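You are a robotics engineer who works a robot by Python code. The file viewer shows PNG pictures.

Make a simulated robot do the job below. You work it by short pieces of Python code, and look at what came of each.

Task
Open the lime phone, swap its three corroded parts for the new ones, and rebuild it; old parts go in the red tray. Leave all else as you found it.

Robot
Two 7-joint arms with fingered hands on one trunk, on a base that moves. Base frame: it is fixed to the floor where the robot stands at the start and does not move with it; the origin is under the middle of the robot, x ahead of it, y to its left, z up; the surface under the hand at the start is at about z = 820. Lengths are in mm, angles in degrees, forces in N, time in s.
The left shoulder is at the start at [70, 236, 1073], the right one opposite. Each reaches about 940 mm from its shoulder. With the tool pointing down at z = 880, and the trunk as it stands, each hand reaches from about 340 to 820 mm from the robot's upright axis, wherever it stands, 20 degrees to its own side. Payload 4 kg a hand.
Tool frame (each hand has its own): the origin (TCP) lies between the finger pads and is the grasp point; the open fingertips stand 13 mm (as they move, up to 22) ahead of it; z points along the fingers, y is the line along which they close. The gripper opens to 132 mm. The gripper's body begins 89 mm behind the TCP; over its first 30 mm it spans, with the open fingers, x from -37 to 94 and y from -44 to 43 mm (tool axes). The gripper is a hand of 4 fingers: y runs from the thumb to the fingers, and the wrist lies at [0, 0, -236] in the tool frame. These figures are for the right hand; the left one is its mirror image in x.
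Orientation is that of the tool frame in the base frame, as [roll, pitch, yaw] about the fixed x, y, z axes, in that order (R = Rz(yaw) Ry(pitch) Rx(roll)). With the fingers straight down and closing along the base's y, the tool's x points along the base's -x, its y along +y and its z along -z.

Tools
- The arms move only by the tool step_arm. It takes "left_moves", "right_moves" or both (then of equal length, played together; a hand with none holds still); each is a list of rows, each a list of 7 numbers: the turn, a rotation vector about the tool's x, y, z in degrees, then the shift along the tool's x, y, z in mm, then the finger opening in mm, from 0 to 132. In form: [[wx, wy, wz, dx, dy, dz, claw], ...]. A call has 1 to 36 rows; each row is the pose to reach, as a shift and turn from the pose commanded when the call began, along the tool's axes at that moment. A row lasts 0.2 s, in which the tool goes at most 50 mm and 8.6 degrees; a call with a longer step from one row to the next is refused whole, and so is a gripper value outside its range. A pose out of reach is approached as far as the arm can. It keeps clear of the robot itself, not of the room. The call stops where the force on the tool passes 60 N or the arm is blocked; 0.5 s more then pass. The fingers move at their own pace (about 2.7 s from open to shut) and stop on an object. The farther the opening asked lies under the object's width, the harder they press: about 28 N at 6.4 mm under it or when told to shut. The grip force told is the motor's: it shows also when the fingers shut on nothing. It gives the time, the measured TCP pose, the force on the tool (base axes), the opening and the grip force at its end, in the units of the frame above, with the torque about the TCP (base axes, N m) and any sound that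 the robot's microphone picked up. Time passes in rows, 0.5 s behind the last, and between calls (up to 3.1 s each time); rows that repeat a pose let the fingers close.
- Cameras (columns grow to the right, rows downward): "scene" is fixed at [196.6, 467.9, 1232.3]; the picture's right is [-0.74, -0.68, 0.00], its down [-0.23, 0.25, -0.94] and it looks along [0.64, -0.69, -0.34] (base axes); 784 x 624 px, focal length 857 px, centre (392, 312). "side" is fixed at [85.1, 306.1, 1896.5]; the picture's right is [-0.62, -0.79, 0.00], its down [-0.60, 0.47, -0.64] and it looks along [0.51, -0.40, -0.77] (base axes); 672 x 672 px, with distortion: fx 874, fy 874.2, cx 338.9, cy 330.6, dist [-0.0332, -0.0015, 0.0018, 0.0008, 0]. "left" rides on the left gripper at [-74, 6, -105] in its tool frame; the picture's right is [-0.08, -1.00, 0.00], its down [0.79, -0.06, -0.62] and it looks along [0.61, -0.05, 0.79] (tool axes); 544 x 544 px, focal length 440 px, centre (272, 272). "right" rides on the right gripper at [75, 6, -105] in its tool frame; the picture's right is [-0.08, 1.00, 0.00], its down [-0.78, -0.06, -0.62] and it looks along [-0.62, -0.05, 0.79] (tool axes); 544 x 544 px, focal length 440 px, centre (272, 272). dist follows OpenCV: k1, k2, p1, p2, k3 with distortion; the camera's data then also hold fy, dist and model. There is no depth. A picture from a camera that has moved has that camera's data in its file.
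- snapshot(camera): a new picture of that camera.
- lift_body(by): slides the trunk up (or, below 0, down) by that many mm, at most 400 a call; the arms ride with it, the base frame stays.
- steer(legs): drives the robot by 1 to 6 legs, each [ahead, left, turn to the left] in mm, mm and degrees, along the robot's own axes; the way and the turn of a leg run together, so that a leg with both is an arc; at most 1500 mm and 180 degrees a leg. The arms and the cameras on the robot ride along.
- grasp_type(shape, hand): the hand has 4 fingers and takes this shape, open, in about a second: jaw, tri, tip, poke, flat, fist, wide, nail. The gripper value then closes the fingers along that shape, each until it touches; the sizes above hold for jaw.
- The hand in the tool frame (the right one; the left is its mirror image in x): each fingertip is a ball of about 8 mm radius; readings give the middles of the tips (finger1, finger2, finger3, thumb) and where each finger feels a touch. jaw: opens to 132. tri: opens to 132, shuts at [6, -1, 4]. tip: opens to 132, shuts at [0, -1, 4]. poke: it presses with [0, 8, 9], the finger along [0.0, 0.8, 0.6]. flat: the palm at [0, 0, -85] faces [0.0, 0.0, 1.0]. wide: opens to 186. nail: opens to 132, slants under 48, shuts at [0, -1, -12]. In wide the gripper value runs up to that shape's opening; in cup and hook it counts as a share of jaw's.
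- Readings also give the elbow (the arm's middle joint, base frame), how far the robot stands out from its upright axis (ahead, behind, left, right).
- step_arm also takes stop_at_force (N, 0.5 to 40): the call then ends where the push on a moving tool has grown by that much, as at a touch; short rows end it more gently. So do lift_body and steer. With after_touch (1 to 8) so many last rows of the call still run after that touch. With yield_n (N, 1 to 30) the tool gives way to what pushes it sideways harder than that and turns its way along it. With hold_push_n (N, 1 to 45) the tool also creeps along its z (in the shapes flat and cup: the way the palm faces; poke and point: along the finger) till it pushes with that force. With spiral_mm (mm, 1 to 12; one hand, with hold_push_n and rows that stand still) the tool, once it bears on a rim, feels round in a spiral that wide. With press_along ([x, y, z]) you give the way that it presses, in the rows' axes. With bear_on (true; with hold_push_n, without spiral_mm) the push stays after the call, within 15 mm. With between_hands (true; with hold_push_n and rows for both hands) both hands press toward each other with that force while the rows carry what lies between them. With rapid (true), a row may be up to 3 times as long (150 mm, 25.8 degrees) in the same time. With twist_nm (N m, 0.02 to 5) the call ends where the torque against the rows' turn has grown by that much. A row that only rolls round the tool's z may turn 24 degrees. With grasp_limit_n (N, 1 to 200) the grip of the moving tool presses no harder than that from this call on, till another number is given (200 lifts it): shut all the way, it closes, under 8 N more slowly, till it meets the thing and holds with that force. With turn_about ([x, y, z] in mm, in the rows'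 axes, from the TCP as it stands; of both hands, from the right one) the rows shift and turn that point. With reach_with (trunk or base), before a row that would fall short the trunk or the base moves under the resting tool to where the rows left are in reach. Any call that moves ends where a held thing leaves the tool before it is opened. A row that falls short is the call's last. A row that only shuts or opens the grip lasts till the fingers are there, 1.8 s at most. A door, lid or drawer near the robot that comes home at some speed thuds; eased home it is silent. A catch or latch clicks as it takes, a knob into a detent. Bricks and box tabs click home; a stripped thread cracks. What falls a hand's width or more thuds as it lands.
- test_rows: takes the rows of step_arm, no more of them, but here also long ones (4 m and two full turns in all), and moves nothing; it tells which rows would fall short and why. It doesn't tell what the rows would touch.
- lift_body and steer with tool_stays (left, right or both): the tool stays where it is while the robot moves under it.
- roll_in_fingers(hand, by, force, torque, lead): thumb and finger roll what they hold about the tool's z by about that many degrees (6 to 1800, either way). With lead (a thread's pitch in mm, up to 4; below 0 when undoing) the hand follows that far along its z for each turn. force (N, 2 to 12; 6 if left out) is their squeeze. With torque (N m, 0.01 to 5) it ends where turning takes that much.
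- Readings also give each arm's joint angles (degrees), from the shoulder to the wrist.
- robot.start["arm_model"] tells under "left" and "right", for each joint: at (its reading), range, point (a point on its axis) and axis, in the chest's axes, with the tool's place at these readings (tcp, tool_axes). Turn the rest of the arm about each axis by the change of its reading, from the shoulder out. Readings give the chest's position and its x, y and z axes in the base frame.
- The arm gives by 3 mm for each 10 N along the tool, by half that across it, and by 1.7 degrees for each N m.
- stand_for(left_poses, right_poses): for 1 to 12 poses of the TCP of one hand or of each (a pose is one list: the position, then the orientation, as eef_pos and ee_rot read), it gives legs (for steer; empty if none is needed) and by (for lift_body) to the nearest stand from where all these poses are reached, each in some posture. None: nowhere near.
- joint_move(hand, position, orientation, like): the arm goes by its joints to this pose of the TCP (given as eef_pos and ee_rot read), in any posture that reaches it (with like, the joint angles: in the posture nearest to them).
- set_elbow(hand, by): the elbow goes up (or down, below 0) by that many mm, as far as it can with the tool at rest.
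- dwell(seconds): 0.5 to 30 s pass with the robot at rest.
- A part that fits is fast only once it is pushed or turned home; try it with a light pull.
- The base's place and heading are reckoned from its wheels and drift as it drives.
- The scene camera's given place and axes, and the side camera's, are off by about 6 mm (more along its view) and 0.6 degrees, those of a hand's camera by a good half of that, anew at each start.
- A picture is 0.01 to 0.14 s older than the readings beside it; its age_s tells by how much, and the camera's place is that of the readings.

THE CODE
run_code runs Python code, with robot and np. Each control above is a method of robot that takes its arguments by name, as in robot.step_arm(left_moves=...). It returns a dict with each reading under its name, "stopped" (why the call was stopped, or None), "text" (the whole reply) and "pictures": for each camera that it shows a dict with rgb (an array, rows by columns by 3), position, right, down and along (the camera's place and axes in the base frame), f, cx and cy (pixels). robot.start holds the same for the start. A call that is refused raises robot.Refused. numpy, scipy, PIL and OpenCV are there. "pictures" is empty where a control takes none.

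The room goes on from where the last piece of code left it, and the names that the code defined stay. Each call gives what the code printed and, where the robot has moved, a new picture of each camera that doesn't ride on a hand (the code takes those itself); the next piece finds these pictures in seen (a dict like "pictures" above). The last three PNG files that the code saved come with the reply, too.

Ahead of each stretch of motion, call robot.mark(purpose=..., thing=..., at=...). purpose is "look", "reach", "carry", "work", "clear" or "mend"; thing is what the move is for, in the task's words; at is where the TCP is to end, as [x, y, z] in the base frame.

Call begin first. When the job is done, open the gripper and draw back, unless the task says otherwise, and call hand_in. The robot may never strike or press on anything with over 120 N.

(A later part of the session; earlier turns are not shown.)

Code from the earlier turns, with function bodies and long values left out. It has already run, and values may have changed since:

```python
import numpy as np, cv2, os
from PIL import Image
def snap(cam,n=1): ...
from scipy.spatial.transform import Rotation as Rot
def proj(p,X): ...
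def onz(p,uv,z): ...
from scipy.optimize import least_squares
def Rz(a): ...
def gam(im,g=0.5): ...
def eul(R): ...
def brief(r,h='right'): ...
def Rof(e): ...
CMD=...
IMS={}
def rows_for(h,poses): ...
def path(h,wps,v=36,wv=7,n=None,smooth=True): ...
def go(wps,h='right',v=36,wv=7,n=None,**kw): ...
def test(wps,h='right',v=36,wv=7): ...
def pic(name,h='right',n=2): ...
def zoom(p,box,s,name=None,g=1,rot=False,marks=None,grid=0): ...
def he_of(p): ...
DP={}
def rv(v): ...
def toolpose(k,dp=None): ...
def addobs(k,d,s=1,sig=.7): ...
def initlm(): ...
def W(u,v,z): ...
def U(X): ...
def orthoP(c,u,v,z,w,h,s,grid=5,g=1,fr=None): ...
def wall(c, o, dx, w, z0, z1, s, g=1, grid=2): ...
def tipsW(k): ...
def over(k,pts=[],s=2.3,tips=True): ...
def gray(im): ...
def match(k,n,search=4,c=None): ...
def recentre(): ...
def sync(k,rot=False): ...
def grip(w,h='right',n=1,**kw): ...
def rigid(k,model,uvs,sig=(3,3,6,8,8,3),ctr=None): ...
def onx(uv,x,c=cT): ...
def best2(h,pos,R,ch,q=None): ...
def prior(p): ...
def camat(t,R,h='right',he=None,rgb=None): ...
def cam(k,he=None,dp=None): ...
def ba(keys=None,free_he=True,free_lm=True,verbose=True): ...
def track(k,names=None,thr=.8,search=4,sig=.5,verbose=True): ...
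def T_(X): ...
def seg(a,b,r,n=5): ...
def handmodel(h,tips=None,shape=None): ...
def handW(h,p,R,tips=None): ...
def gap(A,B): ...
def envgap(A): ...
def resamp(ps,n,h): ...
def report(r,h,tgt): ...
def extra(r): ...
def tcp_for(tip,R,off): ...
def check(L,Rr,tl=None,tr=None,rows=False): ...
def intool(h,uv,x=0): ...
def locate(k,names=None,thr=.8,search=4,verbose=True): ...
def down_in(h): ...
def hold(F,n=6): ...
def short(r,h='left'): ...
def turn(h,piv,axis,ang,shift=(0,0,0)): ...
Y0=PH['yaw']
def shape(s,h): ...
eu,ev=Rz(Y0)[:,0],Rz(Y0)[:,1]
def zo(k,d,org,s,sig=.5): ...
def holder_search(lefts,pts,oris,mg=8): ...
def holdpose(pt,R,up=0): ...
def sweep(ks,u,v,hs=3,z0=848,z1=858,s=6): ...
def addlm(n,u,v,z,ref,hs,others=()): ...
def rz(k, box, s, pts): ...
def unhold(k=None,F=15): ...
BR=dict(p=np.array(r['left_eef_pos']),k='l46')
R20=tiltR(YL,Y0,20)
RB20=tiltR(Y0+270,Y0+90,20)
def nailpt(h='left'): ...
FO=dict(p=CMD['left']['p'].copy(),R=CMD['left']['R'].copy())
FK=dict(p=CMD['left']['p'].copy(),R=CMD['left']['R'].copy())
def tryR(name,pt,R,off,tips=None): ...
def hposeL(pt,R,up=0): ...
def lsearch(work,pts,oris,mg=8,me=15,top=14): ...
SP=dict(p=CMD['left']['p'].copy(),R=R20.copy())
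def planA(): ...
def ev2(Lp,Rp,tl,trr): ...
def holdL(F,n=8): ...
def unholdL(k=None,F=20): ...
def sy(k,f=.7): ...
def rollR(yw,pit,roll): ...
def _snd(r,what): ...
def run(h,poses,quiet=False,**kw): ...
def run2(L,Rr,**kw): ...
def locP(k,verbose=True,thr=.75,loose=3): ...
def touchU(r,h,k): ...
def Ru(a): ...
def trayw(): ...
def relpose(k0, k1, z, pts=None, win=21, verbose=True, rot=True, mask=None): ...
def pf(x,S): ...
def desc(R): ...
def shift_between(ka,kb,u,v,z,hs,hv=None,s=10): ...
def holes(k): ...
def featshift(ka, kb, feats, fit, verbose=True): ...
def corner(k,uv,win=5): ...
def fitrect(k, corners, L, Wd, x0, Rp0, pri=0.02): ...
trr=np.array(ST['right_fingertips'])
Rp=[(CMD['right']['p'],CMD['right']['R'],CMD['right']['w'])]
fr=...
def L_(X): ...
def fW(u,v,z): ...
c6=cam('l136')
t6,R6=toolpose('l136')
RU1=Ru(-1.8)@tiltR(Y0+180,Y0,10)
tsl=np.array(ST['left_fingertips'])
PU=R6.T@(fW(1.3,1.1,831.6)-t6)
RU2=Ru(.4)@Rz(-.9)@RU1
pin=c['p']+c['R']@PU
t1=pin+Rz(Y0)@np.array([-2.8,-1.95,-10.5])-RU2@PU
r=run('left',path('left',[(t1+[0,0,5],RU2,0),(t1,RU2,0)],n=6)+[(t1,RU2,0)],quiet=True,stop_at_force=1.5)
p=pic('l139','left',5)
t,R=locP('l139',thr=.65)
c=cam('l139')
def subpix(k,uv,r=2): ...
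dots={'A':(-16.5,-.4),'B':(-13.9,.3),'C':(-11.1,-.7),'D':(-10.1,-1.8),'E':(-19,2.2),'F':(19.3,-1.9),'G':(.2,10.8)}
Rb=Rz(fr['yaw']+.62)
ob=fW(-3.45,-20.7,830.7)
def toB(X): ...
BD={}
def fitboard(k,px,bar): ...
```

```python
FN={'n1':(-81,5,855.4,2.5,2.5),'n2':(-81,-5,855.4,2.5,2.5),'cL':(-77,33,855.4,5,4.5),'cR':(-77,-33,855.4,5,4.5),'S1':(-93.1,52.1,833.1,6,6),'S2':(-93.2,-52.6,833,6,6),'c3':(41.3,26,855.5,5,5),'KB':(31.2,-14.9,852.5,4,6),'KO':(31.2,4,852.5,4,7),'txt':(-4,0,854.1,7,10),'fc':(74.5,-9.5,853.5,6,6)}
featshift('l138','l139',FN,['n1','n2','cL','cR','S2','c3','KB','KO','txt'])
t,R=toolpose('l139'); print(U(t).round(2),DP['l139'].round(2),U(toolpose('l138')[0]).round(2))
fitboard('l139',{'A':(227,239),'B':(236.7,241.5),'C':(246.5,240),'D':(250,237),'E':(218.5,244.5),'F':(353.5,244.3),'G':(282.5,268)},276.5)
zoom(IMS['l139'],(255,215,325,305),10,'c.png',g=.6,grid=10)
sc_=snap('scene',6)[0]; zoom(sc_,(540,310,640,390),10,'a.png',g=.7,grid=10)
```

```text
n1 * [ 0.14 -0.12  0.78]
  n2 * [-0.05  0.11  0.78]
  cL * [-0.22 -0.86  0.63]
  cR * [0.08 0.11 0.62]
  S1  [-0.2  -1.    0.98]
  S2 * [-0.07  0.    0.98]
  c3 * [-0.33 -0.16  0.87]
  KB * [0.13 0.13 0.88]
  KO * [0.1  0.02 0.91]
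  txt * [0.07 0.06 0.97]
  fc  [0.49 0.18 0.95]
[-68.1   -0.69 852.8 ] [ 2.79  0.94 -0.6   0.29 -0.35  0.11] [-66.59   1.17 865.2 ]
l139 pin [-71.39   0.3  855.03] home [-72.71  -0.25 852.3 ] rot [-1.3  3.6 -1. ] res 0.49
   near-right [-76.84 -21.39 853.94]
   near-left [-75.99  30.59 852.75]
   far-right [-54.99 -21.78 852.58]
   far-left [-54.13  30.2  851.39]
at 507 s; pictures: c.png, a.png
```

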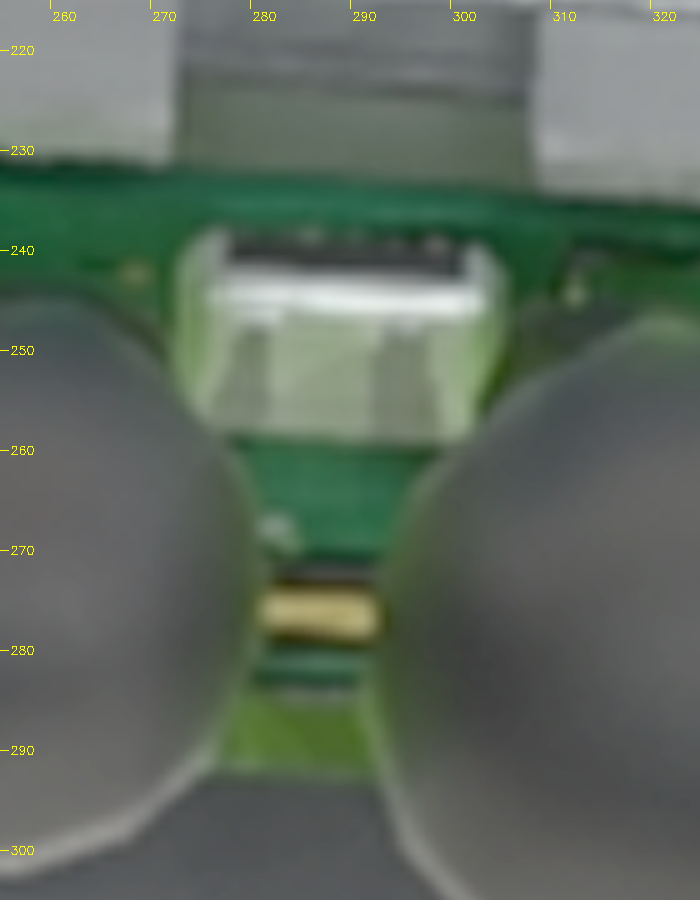

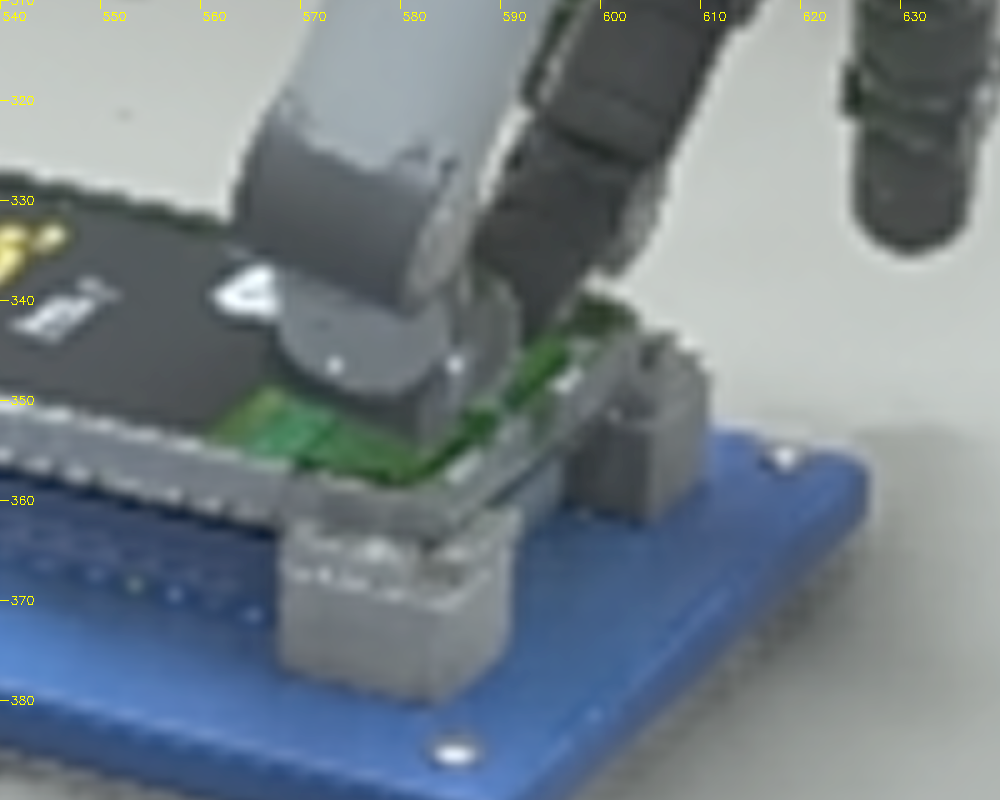

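```python
c=CMD['left']; t1=c['p']+Rz(Y0)@np.array([-1.2,-.4,-.6])
r=run('left',path('left',[(t1,RU2,0)],n=3)+[(t1+[0,0,-d],RU2,0) for d in (0,.5,1,1.4,1.4)],quiet=True,stop_at_force=1.2); short(r)
p=pic('l140','left',5); DP['l140']=DP['l139'].copy(); locP('l140',thr=.65,verbose=False)
featshift('l138','l140',FN,['n1','n2','cR','S2','c3','KB','KO','txt'],verbose=False); t,R=toolpose('l140'); print(U(t).round(2),DP['l140'].round(2))
zoom(p,(170,190,420,300),4,'c.png',g=.7,grid=10); Image.fromarray(orthoP(cam('l140'),-68,0,851.4,84,36,12,grid=5,g=.7)).save('a.png')
fitboard('l140',{'A':(227,239),'B':(236.7,241.5),'C':(246.5,240),'D':(250,237),'E':(218.5,244.5),'F':(353.5,244.3),'G':(282.5,269)},278.5)
```

```text
U [-69.6  -1.4 852. ] F [-0.3, 0.1, -1.1] w 2.0 g 2.6 oF 0.1 ['left_touch: [-, [-3.6, 4.4, -3.3], -, [-2.2, -4.8, -1.9]]']
[-68.8  -1.4 852.2] [ 2.79  1.27 -0.13  0.35 -0.22  0.06]
l140 pin [-72.09  -0.26 854.43] home [-72.71  -0.25 852.3 ] rot [-1.4  0.3 -1.1] res 0.53
   near-right [-77.51 -21.94 853.07]
   near-left [-76.48  30.03 851.83]
   far-right [-55.61 -22.38 852.97]
   far-left [-54.59  29.6  851.73]
at 509 s; pictures: scene, side, c.png, a.png
```

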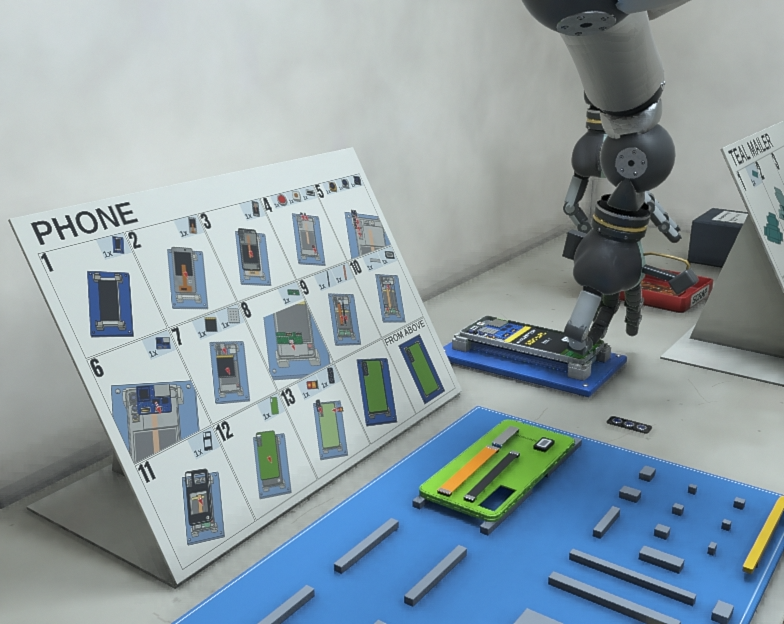

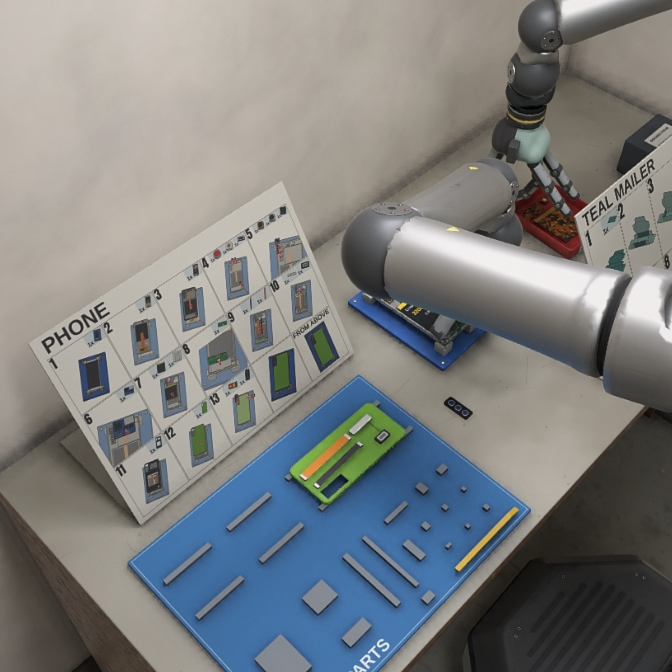

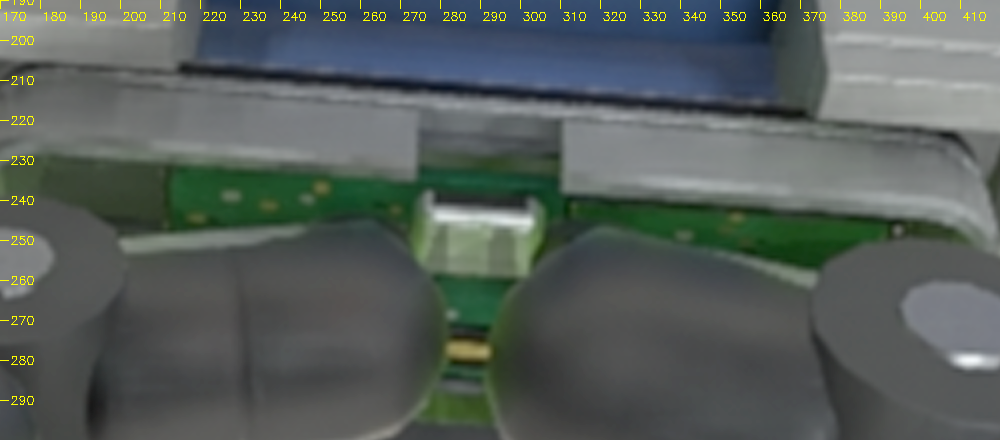

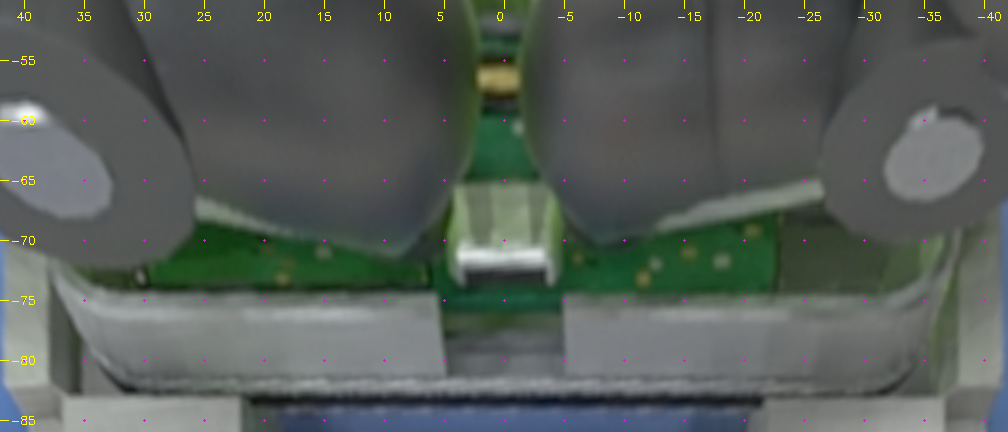

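```python
robot.mark(purpose='work',thing='new sub-board',at=[float(x) for x in W(-69.4,-1.2,850)])
RU3=Ru(.5)@Rz(.6)@RU2; c=CMD['left']; pin=c['p']+c['R']@PU
t1=pin+Rz(Y0)@np.array([-.6,0,-.3])-RU3@PU
r=run('left',[(t1,RU3,0)]*10,quiet=True,hold_push_n=1.5,press_along=down_in('left')); short(r)
p=pic('l141','left',5); DP['l141']=DP['l140'].copy(); locP('l141',thr=.65,verbose=False)
featshift('l138','l141',FN,['n1','n2','cR','c3','KB','KO','txt'],verbose=False); t,R=toolpose('l141'); print(U(t).round(2),DP['l141'].round(2))
zoom(p,(170,190,420,300),4,'c.png',g=.7,grid=10); Image.fromarray(orthoP(cam('l141'),-68,0,851.4,84,36,12,grid=5,g=.7)).save('a.png')
```

```text
U [-70.4  -2.  851.5] F [-0.4, 0.8, 0.6] w 2.3 g 2.8 oF 0.3 ['left_mean force: [0.24, 0.84, 1.37]', 'left_touch: [-, [-2.2, 3.3, -2.9], -, [-1.6, -4.6, -2.5]]']
[-70.54  -1.69 851.99] [-0.25  0.08  0.1   0.22  0.07  0.05]
at 512 s; pictures: scene, side, c.png, a.png
```

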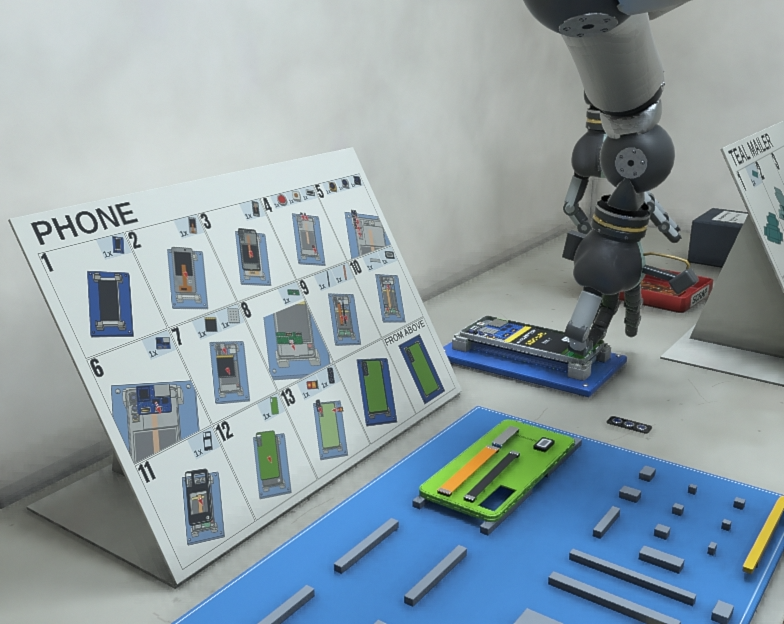

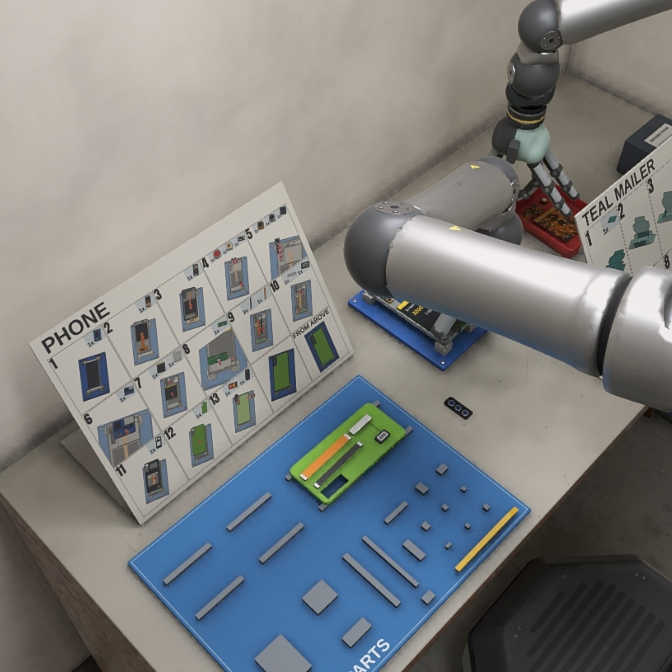

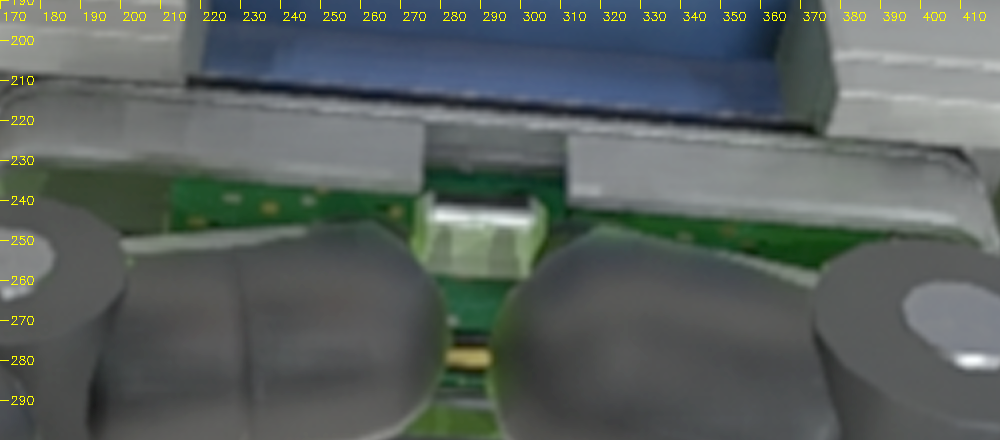

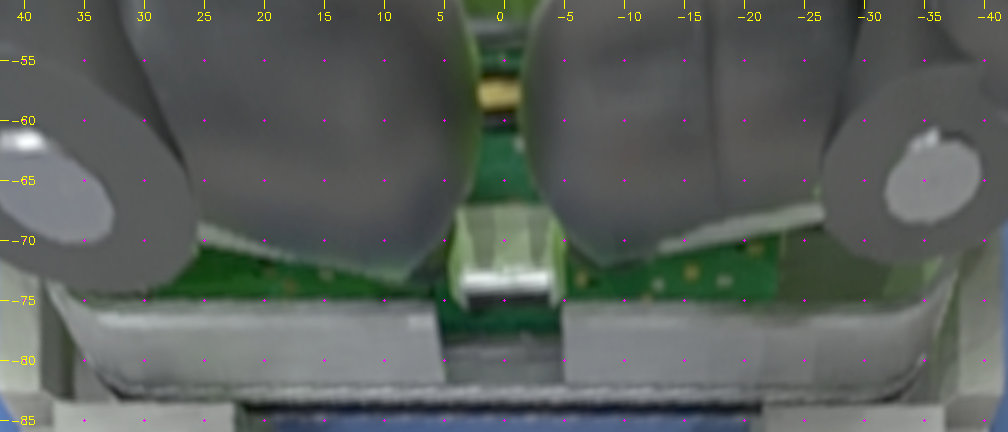

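```python
featshift('l138','l141',FN,['n1','n2','cR','S2','c3','KB','KO','txt'],verbose=True); t,R=toolpose('l141'); print(U(t).round(2),DP['l141'].round(2))
fitboard('l141',{'A':(228,239.5),'B':(237.3,242),'C':(247,240),'E':(219,245),'F':(352.5,247.5),'G':(282.7,270)},279.3)
Image.fromarray(np.vstack([orthoP(cam(k),-79,0,855.4,84,14,12,grid=5,g=.7) for k in ('l138','l139','l140','l141')])).save('a.png')
zoom(IMS['l141'],(200,225,400,265),5,'c.png',g=.5,grid=10)
```

```text
n1 * [ 0.16 -0.09  0.77]
  n2 * [-0.07  0.03  0.68]
  cL  [-0.79 -0.75  0.53]
  cR * [-0.61  0.06  0.68]
  S1  [-0.4  -0.54  0.98]
  S2 * [-0.16  0.08  0.97]
  c3 * [-0.56 -0.1   0.85]
  KB * [0.36 0.1  0.94]
  KO * [ 0.08 -0.02  0.89]
  txt * [0.14 0.08 0.98]
  fc  [0.8  0.16 0.92]
[-69.45  -1.64 851.13] [ 0.83  0.29 -0.76 -0.11 -0.22  0.08]
l141 pin [-71.67  -0.53 852.91] home [-72.71  -0.25 852.3 ] rot [-0.1  0.9  0. ] res 1.63
   near-right [-76.67 -22.29 851.12]
   near-left [-76.69  29.71 851.04]
   far-right [-54.78 -22.28 850.77]
   far-left [-54.8   29.72 850.69]
at 512 s; pictures: a.png, c.png
```

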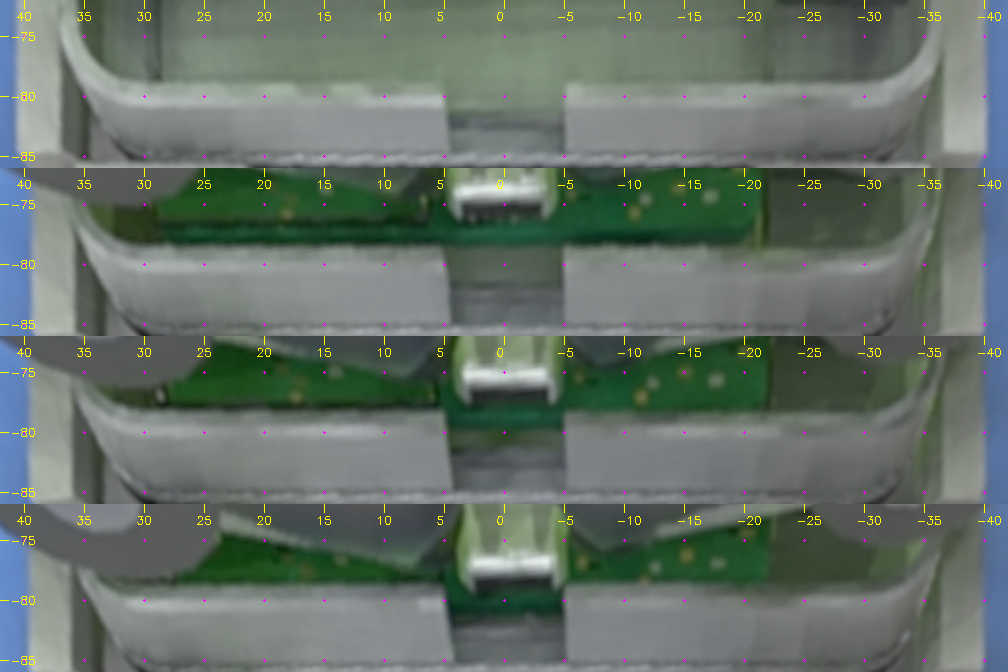

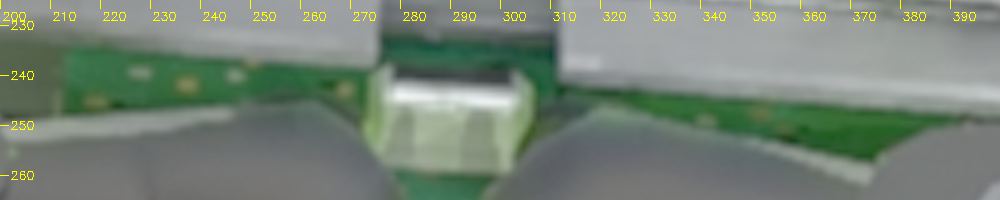

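```python
c=CMD['left']; p0=c['p'].copy()
r=run('left',[(p0+(-eu*.6+ev*.45)*f,RU3,0) for f in (.3,.6,1,1,1,1,1,1)],quiet=True,hold_push_n=3,press_along=down_in('left')); short(r)
p=pic('l142','left',5); DP['l142']=DP['l141'].copy(); locP('l142',thr=.65,verbose=False)
for _ in range(2): featshift('l138','l142',FN,['n1','n2','cR','S2','c3','KB','KO','txt'],verbose=False)
t,R=toolpose('l142'); print(U(t).round(2),DP['l142'].round(2))
zoom(p,(170,190,420,300),4,'c.png',g=.7,grid=10); Image.fromarray(orthoP(cam('l142'),-68,0,851.4,84,36,12,grid=5,g=.7)).save('a.png')
```

```text
!!!! heard: snap
U [-70.9  -2.5 850.4] F [1.4, 0.7, 2.5] w 2.4 g 2.7 oF -0.5 ['left_mean force: [1.42, 0.75, 2.26]', 'left_touch: [-, [-2.0, 4.3, -2.8], -, [-2.6, -4.8, -2.9]]', 'heard: snap']
[-70.15  -1.28 850.4 ] [ 1.15  0.79 -0.63  0.26 -0.01  0.11]
at 513 s; pictures: scene, side, c.png, a.png
```

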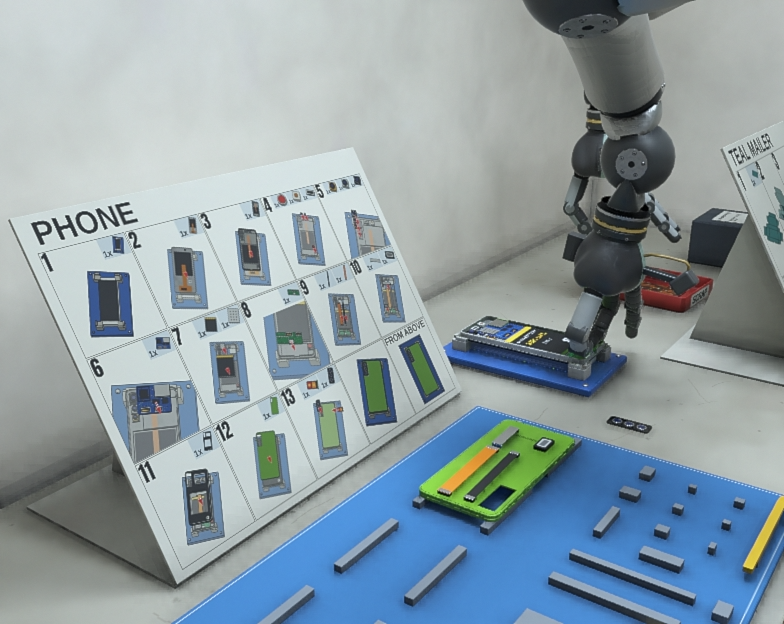

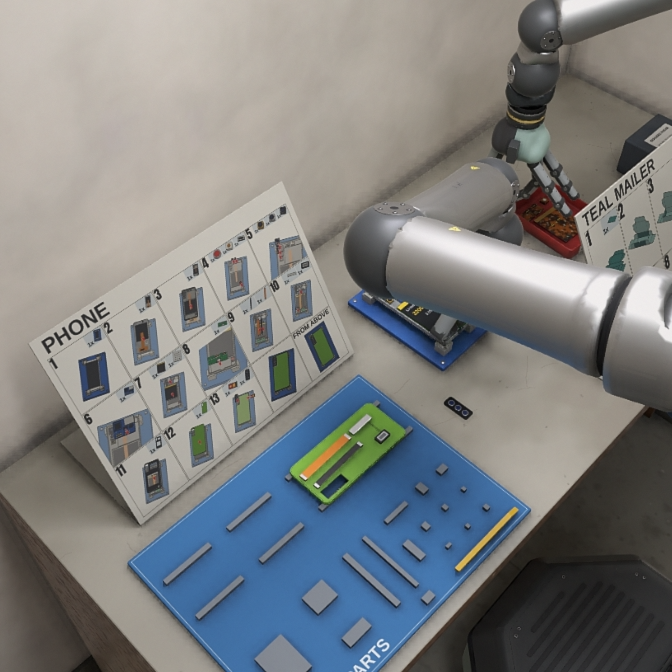

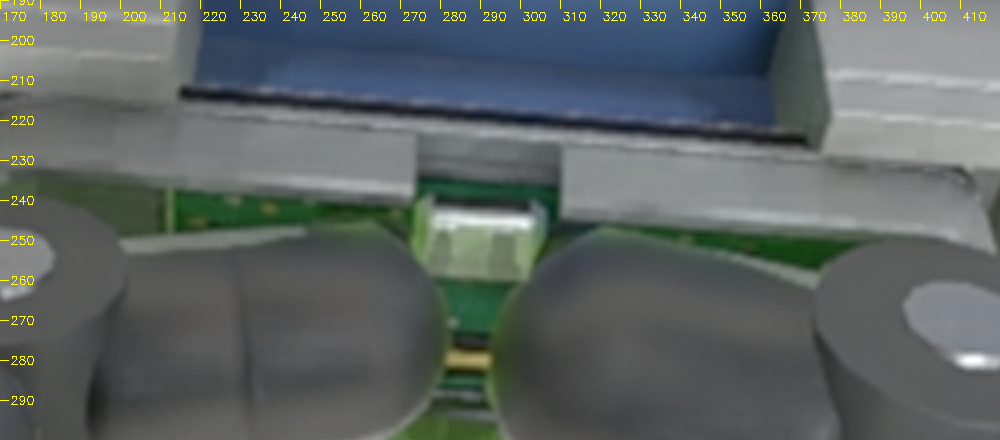

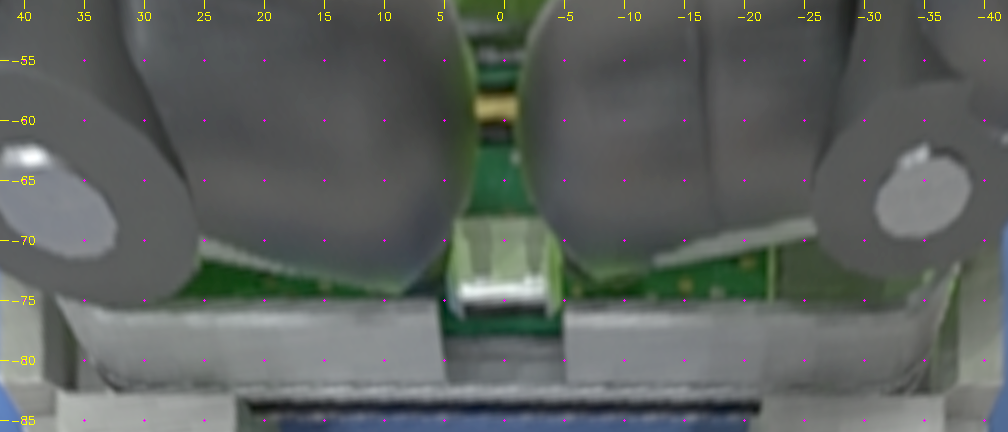

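```python
c=CMD['left']; p0=c['p'].copy()+eu*.3+ev*.15
robot.mark(purpose='work',thing='new sub-board (light pull)',at=[float(x) for x in p0+[0,0,2.6]])
r=run('left',[(p0+[0,0,d],RU3,0) for d in (.7,1.4,2.1,2.7,2.7,2.7,2.7)],quiet=True); short(r)
p=pic('l143','left',4)
Image.fromarray(np.vstack([zoom(IMS[k],(170,190,420,300),4,g=.7,grid=10) for k in ('l142','l143')])).save('a.png')
```

```text
U [-70.4  -2.6 850.6] F [0.2, -0.1, 0.5] w 2.1 g 2.8 oF -0.3 ['left_mean force: [-0.19, 0.17, 0.01]', 'left_touch: [-, [-1.8, 3.9, -3.5], -, [-3.3, -5.7, -3.8]]']
at 515 s; pictures: scene, side, a.png
```

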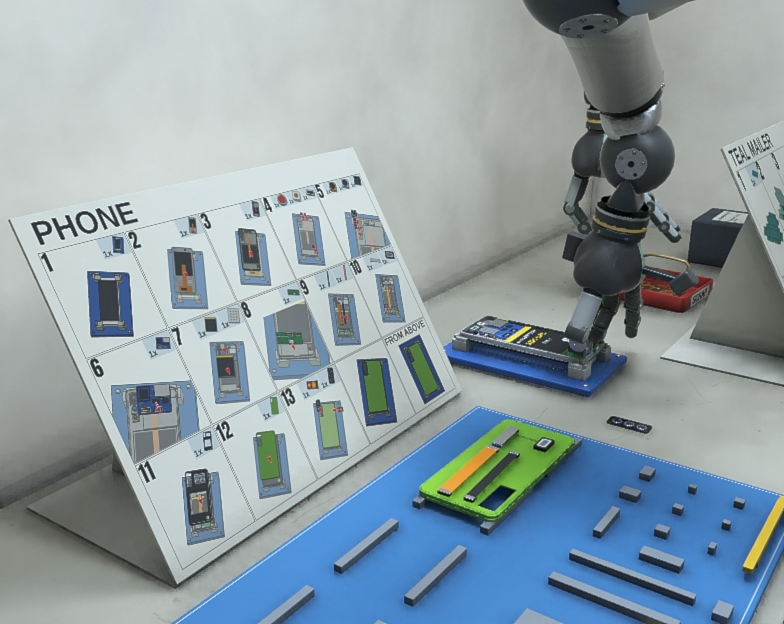

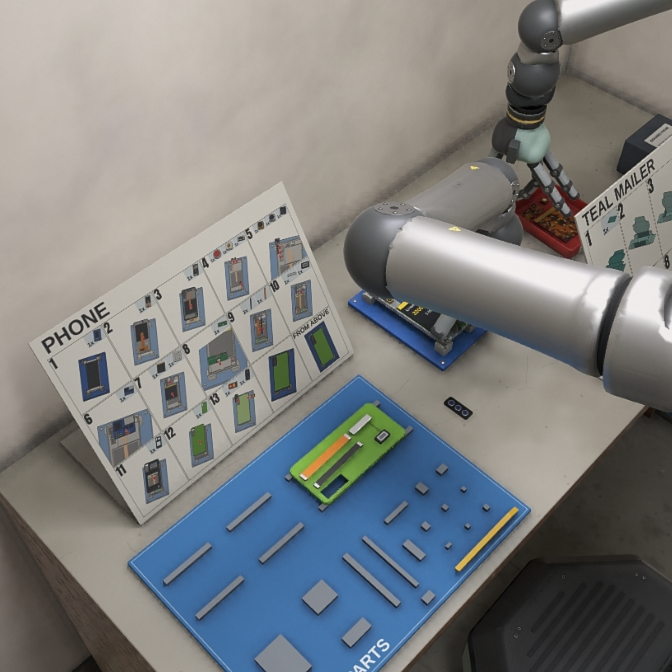

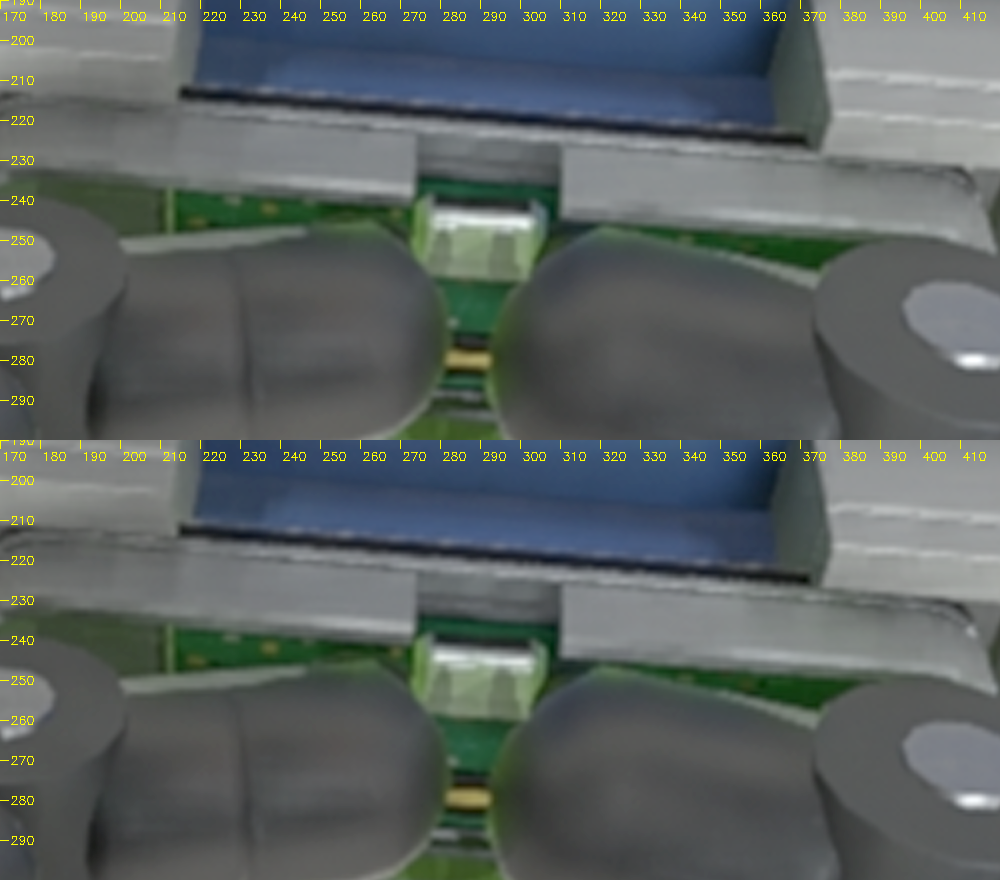

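```python
r=run('left',[(p0+[0,0,d],RU3,0) for d in (3.4,4.2,4.2,4.2,4.2)],quiet=True); short(r)
p=pic('l144','left',4)
Image.fromarray(np.vstack([zoom(IMS[k],(170,190,420,300),4,g=.7,grid=10) for k in ('l143','l144')])).save('a.png')
```

```text
U [-71.    0.3 851.7] F [0.3, 0.1, -0.6] w 2.1 g 2.7 oF -0.6 ['left_mean force: [0.09, 0.43, -0.62]', 'left_touch: [-, [-0.8, 4.3, -3.1], -, [-2.8, -5.7, -3.1]]']
at 516 s; pictures: scene, side, a.png
```

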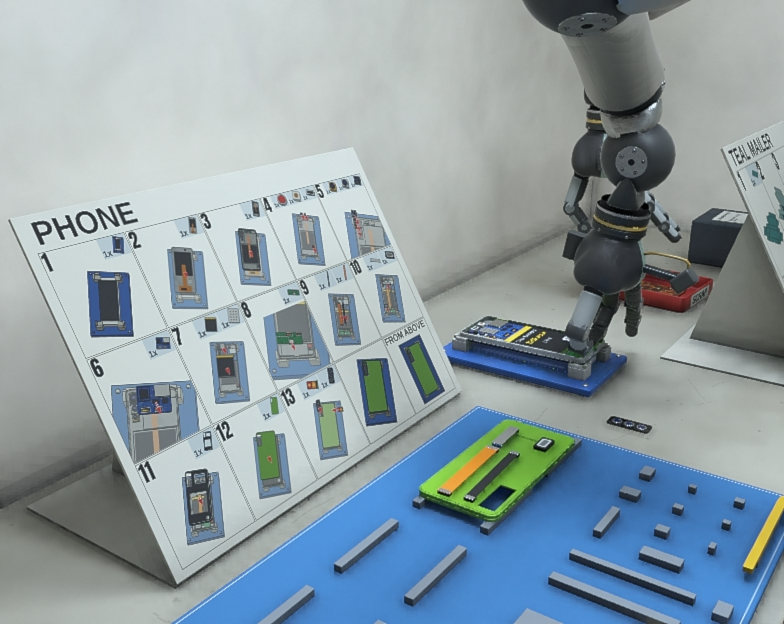

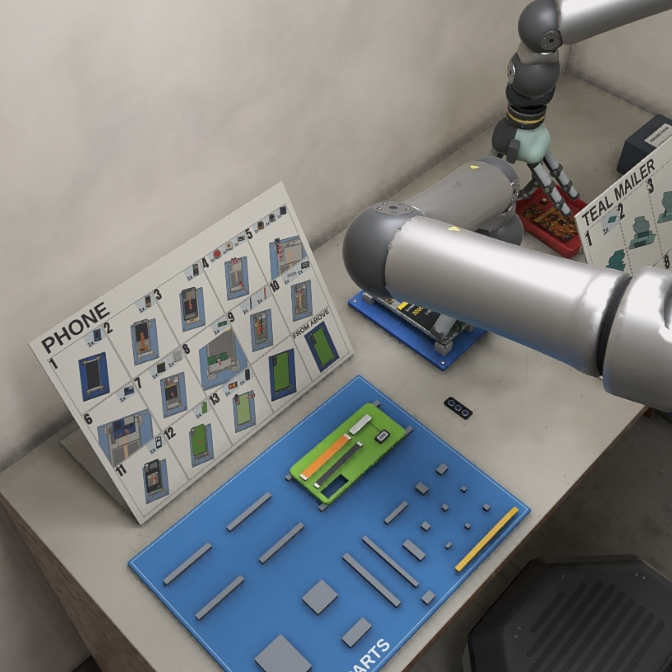

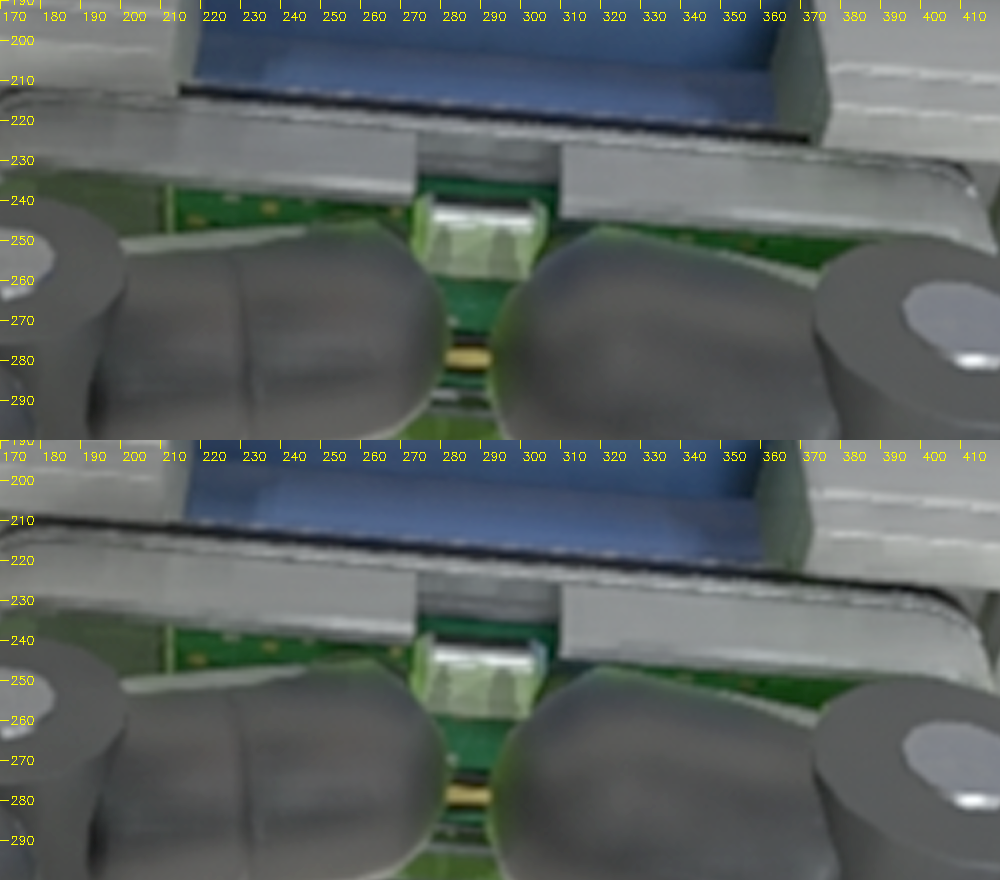

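```python
r=run('left',[(p0+[0,0,d],RU3,0) for d in (3,1.8,1.2)]+[(p0+[0,0,1.2],RU3,6.5)]*2,quiet=True); short(r)
robot.mark(purpose='clear',thing='new sub-board',at=[float(x) for x in p0+[0,0,22]])
r=run('left',[(p0+[0,0,d],RU3,w_) for d,w_ in ((3,6.5),(7,6.5),(14,9),(22,12))],quiet=True); short(r)
p=pic('l145','left',5); locP('l145',thr=.65); zoom(p,(90,60,470,400),2.6,'a.png',g=.7,grid=20)
for nm,D in (('FO',FO),('FK',FK),('SP',SP),('BR',BR)):
    print(nm,{k:(U(v).round(1) if isinstance(v,np.ndarray) and v.shape==(3,) else desc(v) if isinstance(v,np.ndarray) and v.shape==(3,3) else v) for k,v in D.items()} if isinstance(D,dict) else D)
Image.fromarray(np.hstack([zoom(IMS[k],(100,60,480,440),1.4,g=.8) for k in ('l80','l81')])).save('b.png')
for k in ['l%d'%i for i in range(56,95)]:
    if k in IMS: print(k,U(toolpose(k)[0]).round(1),round(float(np.linalg.norm(IMS[k]['tips'][1]-IMS[k]['tips'][3])),1),end='; ')
```

```text
U [-70.3  -1.5 849. ] F [0.4, 0.2, 1.1] w 6.4 g 0.0 oF 0.6 ['left_mean force: [0.09, -0.29, 1.26]', 'left_touch: [-, -, -, [-6.0, -8.0, -3.9]]']
U [-70.3   0.  868.9] F [0.0, -0.9, -0.2] w 11.1 g 0.0 oF 0.2 []
l145 FC(1.3,-0.9)0.90 CHP(0.6,-0.6)0.82 CH2(1.3,-0.7)0.86 c2(1.1,-0.3)0.78 c3(0.9,-0.3)0.76
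l145 [ 0.35  0.35 -0.56  0.05  0.09  0.13] n 5 rms px 0.26 []
  tool U [-69.98  -0.44 869.95] rot err [0.13 0.32 0.45]
FO {'p': array([-84.4, 312.5, 843.8]), 'R': ('z', array([-0.  ,  0.34, -0.94]), 'y', array([ 1., -0., -0.]))}
FK {'p': array([-105.9,  308.1,  844.2]), 'R': ('z', array([-0.  ,  0.34, -0.94]), 'y', array([ 1., -0., -0.]))}
SP {'p': array([-119.8,  221. ,  858.4]), 'R': ('z', array([ 0.34,  0.  , -0.94]), 'y', array([-0., -1., -0.]))}
BR {'p': array([-82.7, 223.5, 841.1]), 'k': 'l46'}
l56 [-14.1   3.1 851.5] 28.1; l57 [-13.8   3.  851.5] 25.3; l58 [-13.8   3.  851.5] 25.3; l59 [-13.3   2.7 854.9] 13.8; l60 [ -7.9   2.5 854. ] 26.6; l61 [ -7.3   3.3 852.5] 28.6; l62 [ -7.4   3.6 852.3] 24.7; l63 [ -8.4   4.1 855.4] 15.6; l64 [ -7.9   3.3 852.8] 23.7; l65 [ -7.5   2.6 854.4] 23.4; l66 [ -7.5   2.6 854.4] 23.4; l67 [ -8.2   2.5 860.1] 22.4; l68 [-83.4 309.6 849.8] 22.3; l69 [-84.5 311.8 844.2] 22.3; l70 [-85.5 310.7 854.2] 28.5; l71 [ -8.3 -19.3 861.3] 28.5; l72 [ -6.2 -13.8 854.3] 28.5; l73 [ -7.8 -15.  852.3] 27.6; l74 [ -8.5 -15.9 852.3] 20.7; l75 [ -8.7 -15.8 853.4] 21.1; l76 [ -8.9 -15.7 853.7] 21.1; l77 [ -8.6 -15.3 855.8] 21.1; l78 [ -7.9 -15.7 861.6] 21.2; l79 [-106.7  308.7  850.1] 21.2; l80 [-106.4  307.9  844.5] 21.2; l81 [-106.   308.2  855. ] 24.7; l82 [-62.9  18.7 864.9] 37.2; l83 [-63.8  16.1 855.2] 37.2; l84 [-63.8  17.  854.3] 37.7; l85 [-63.5  16.5 852.5] 33.8; l86 [-70.2  18.3 880. ] 28.7; l87 [-68.5  15.4 869.9] 23.7; l88 [-69.2  15.4 867. ] 23.7; l89 [-69.9  15.3 867.7] 22.4; l90 [-69.4  15.3 869.5] 22.1; l91 [-69.9  15.2 876.4] 21.7; l92 [-120.4  221.2  863.1] 22.1; l93 [-119.7  221.3  858.8] 22.1; l94 [-120.9  222.1  868. ] 25.4;
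at 519 s; pictures: scene, side, a.png, b.png
```

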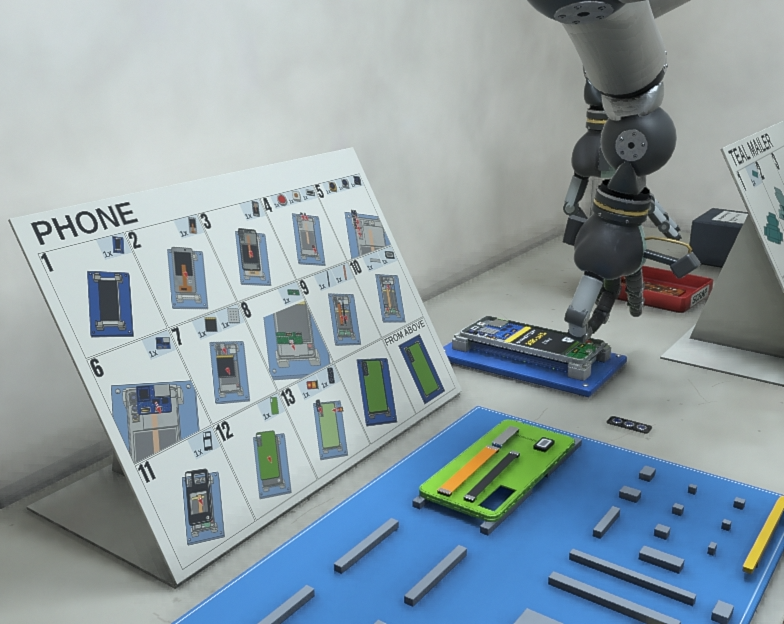

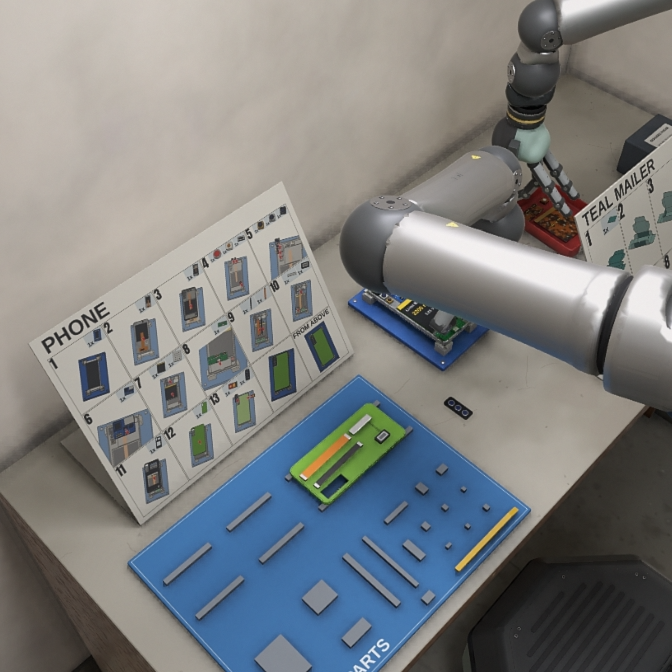

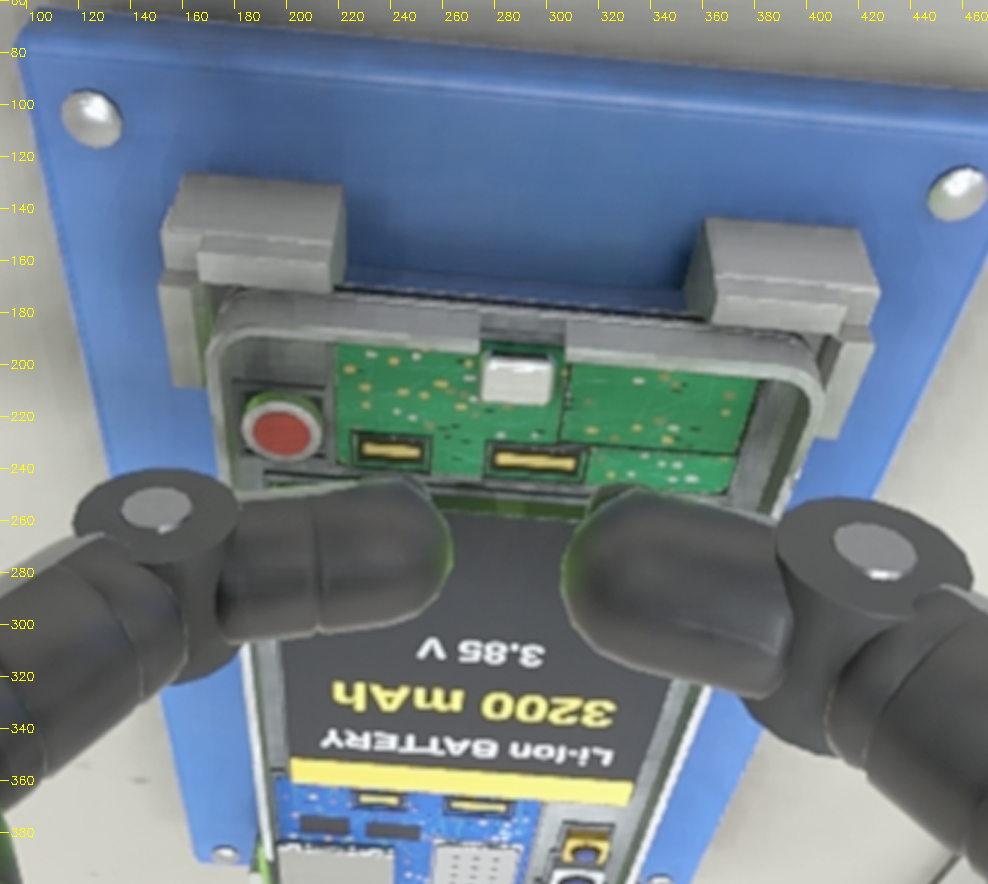

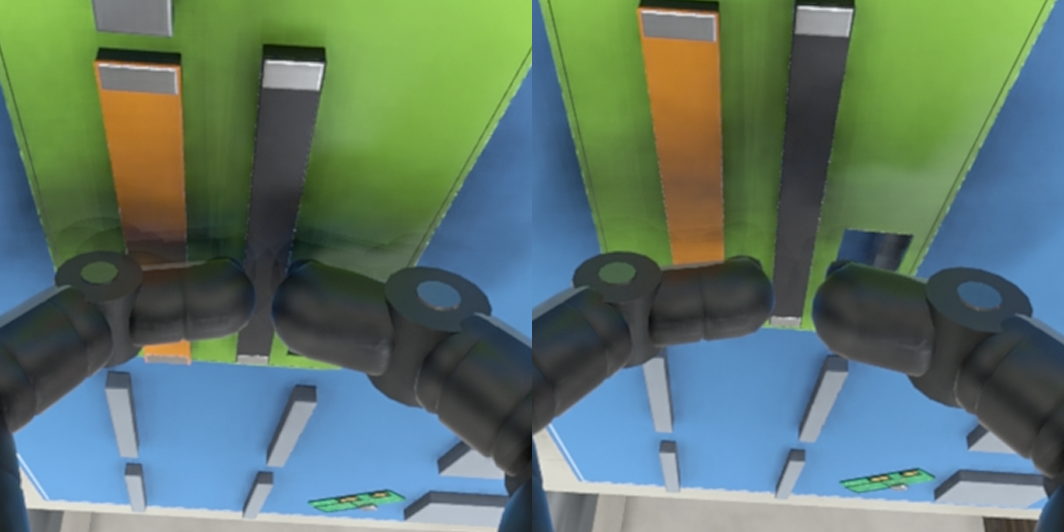

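```python
cl_=CMD['left']; pFK=toolpose('l80')[0]
Lp=path('left',[(cl_['p']+[0,0,14],RU3,12),(W(-95,110,900),Rz(30)@R20,10),(W(-106,285,885),RB20,7.5),(pFK+[0,0,8.5],RB20,7.5)],v=36,wv=7)
ok=check(Lp,Rp,tsl,trr,rows=True); ev2(Lp,Rp,tsl,trr)
if ok:
    robot.mark(purpose='reach',thing='black flex cable',at=[float(x) for x in pFK])
    r=run('left',Lp,quiet=True); short(r)
    p=pic('l146','left',5); print(U(toolpose('l146')[0]))
    Image.fromarray(np.hstack([zoom(IMS[k],(100,20,480,400),1.4,g=.8,grid=50) for k in ('l80','l146')])).save('b.png')
```

```text
rows 17 hand gap min 148 end 382 env L 38 R 140
['every row is in reach']
n 17 gap [148, 156, 175, 196, 219, 238, 254, 271, 287, 297, 308, 317, 328, 341, 360, 376, 382]
 env 38 arm 169 clrL 73 clrR 154
U [-108.3  308.3  851.9] F [-0.3, -0.4, -1.0] w 8.8 g 0.0 oF 0.7 []
[-107.74  307.17  852.99]
at 524 s; pictures: scene, side, b.png
```

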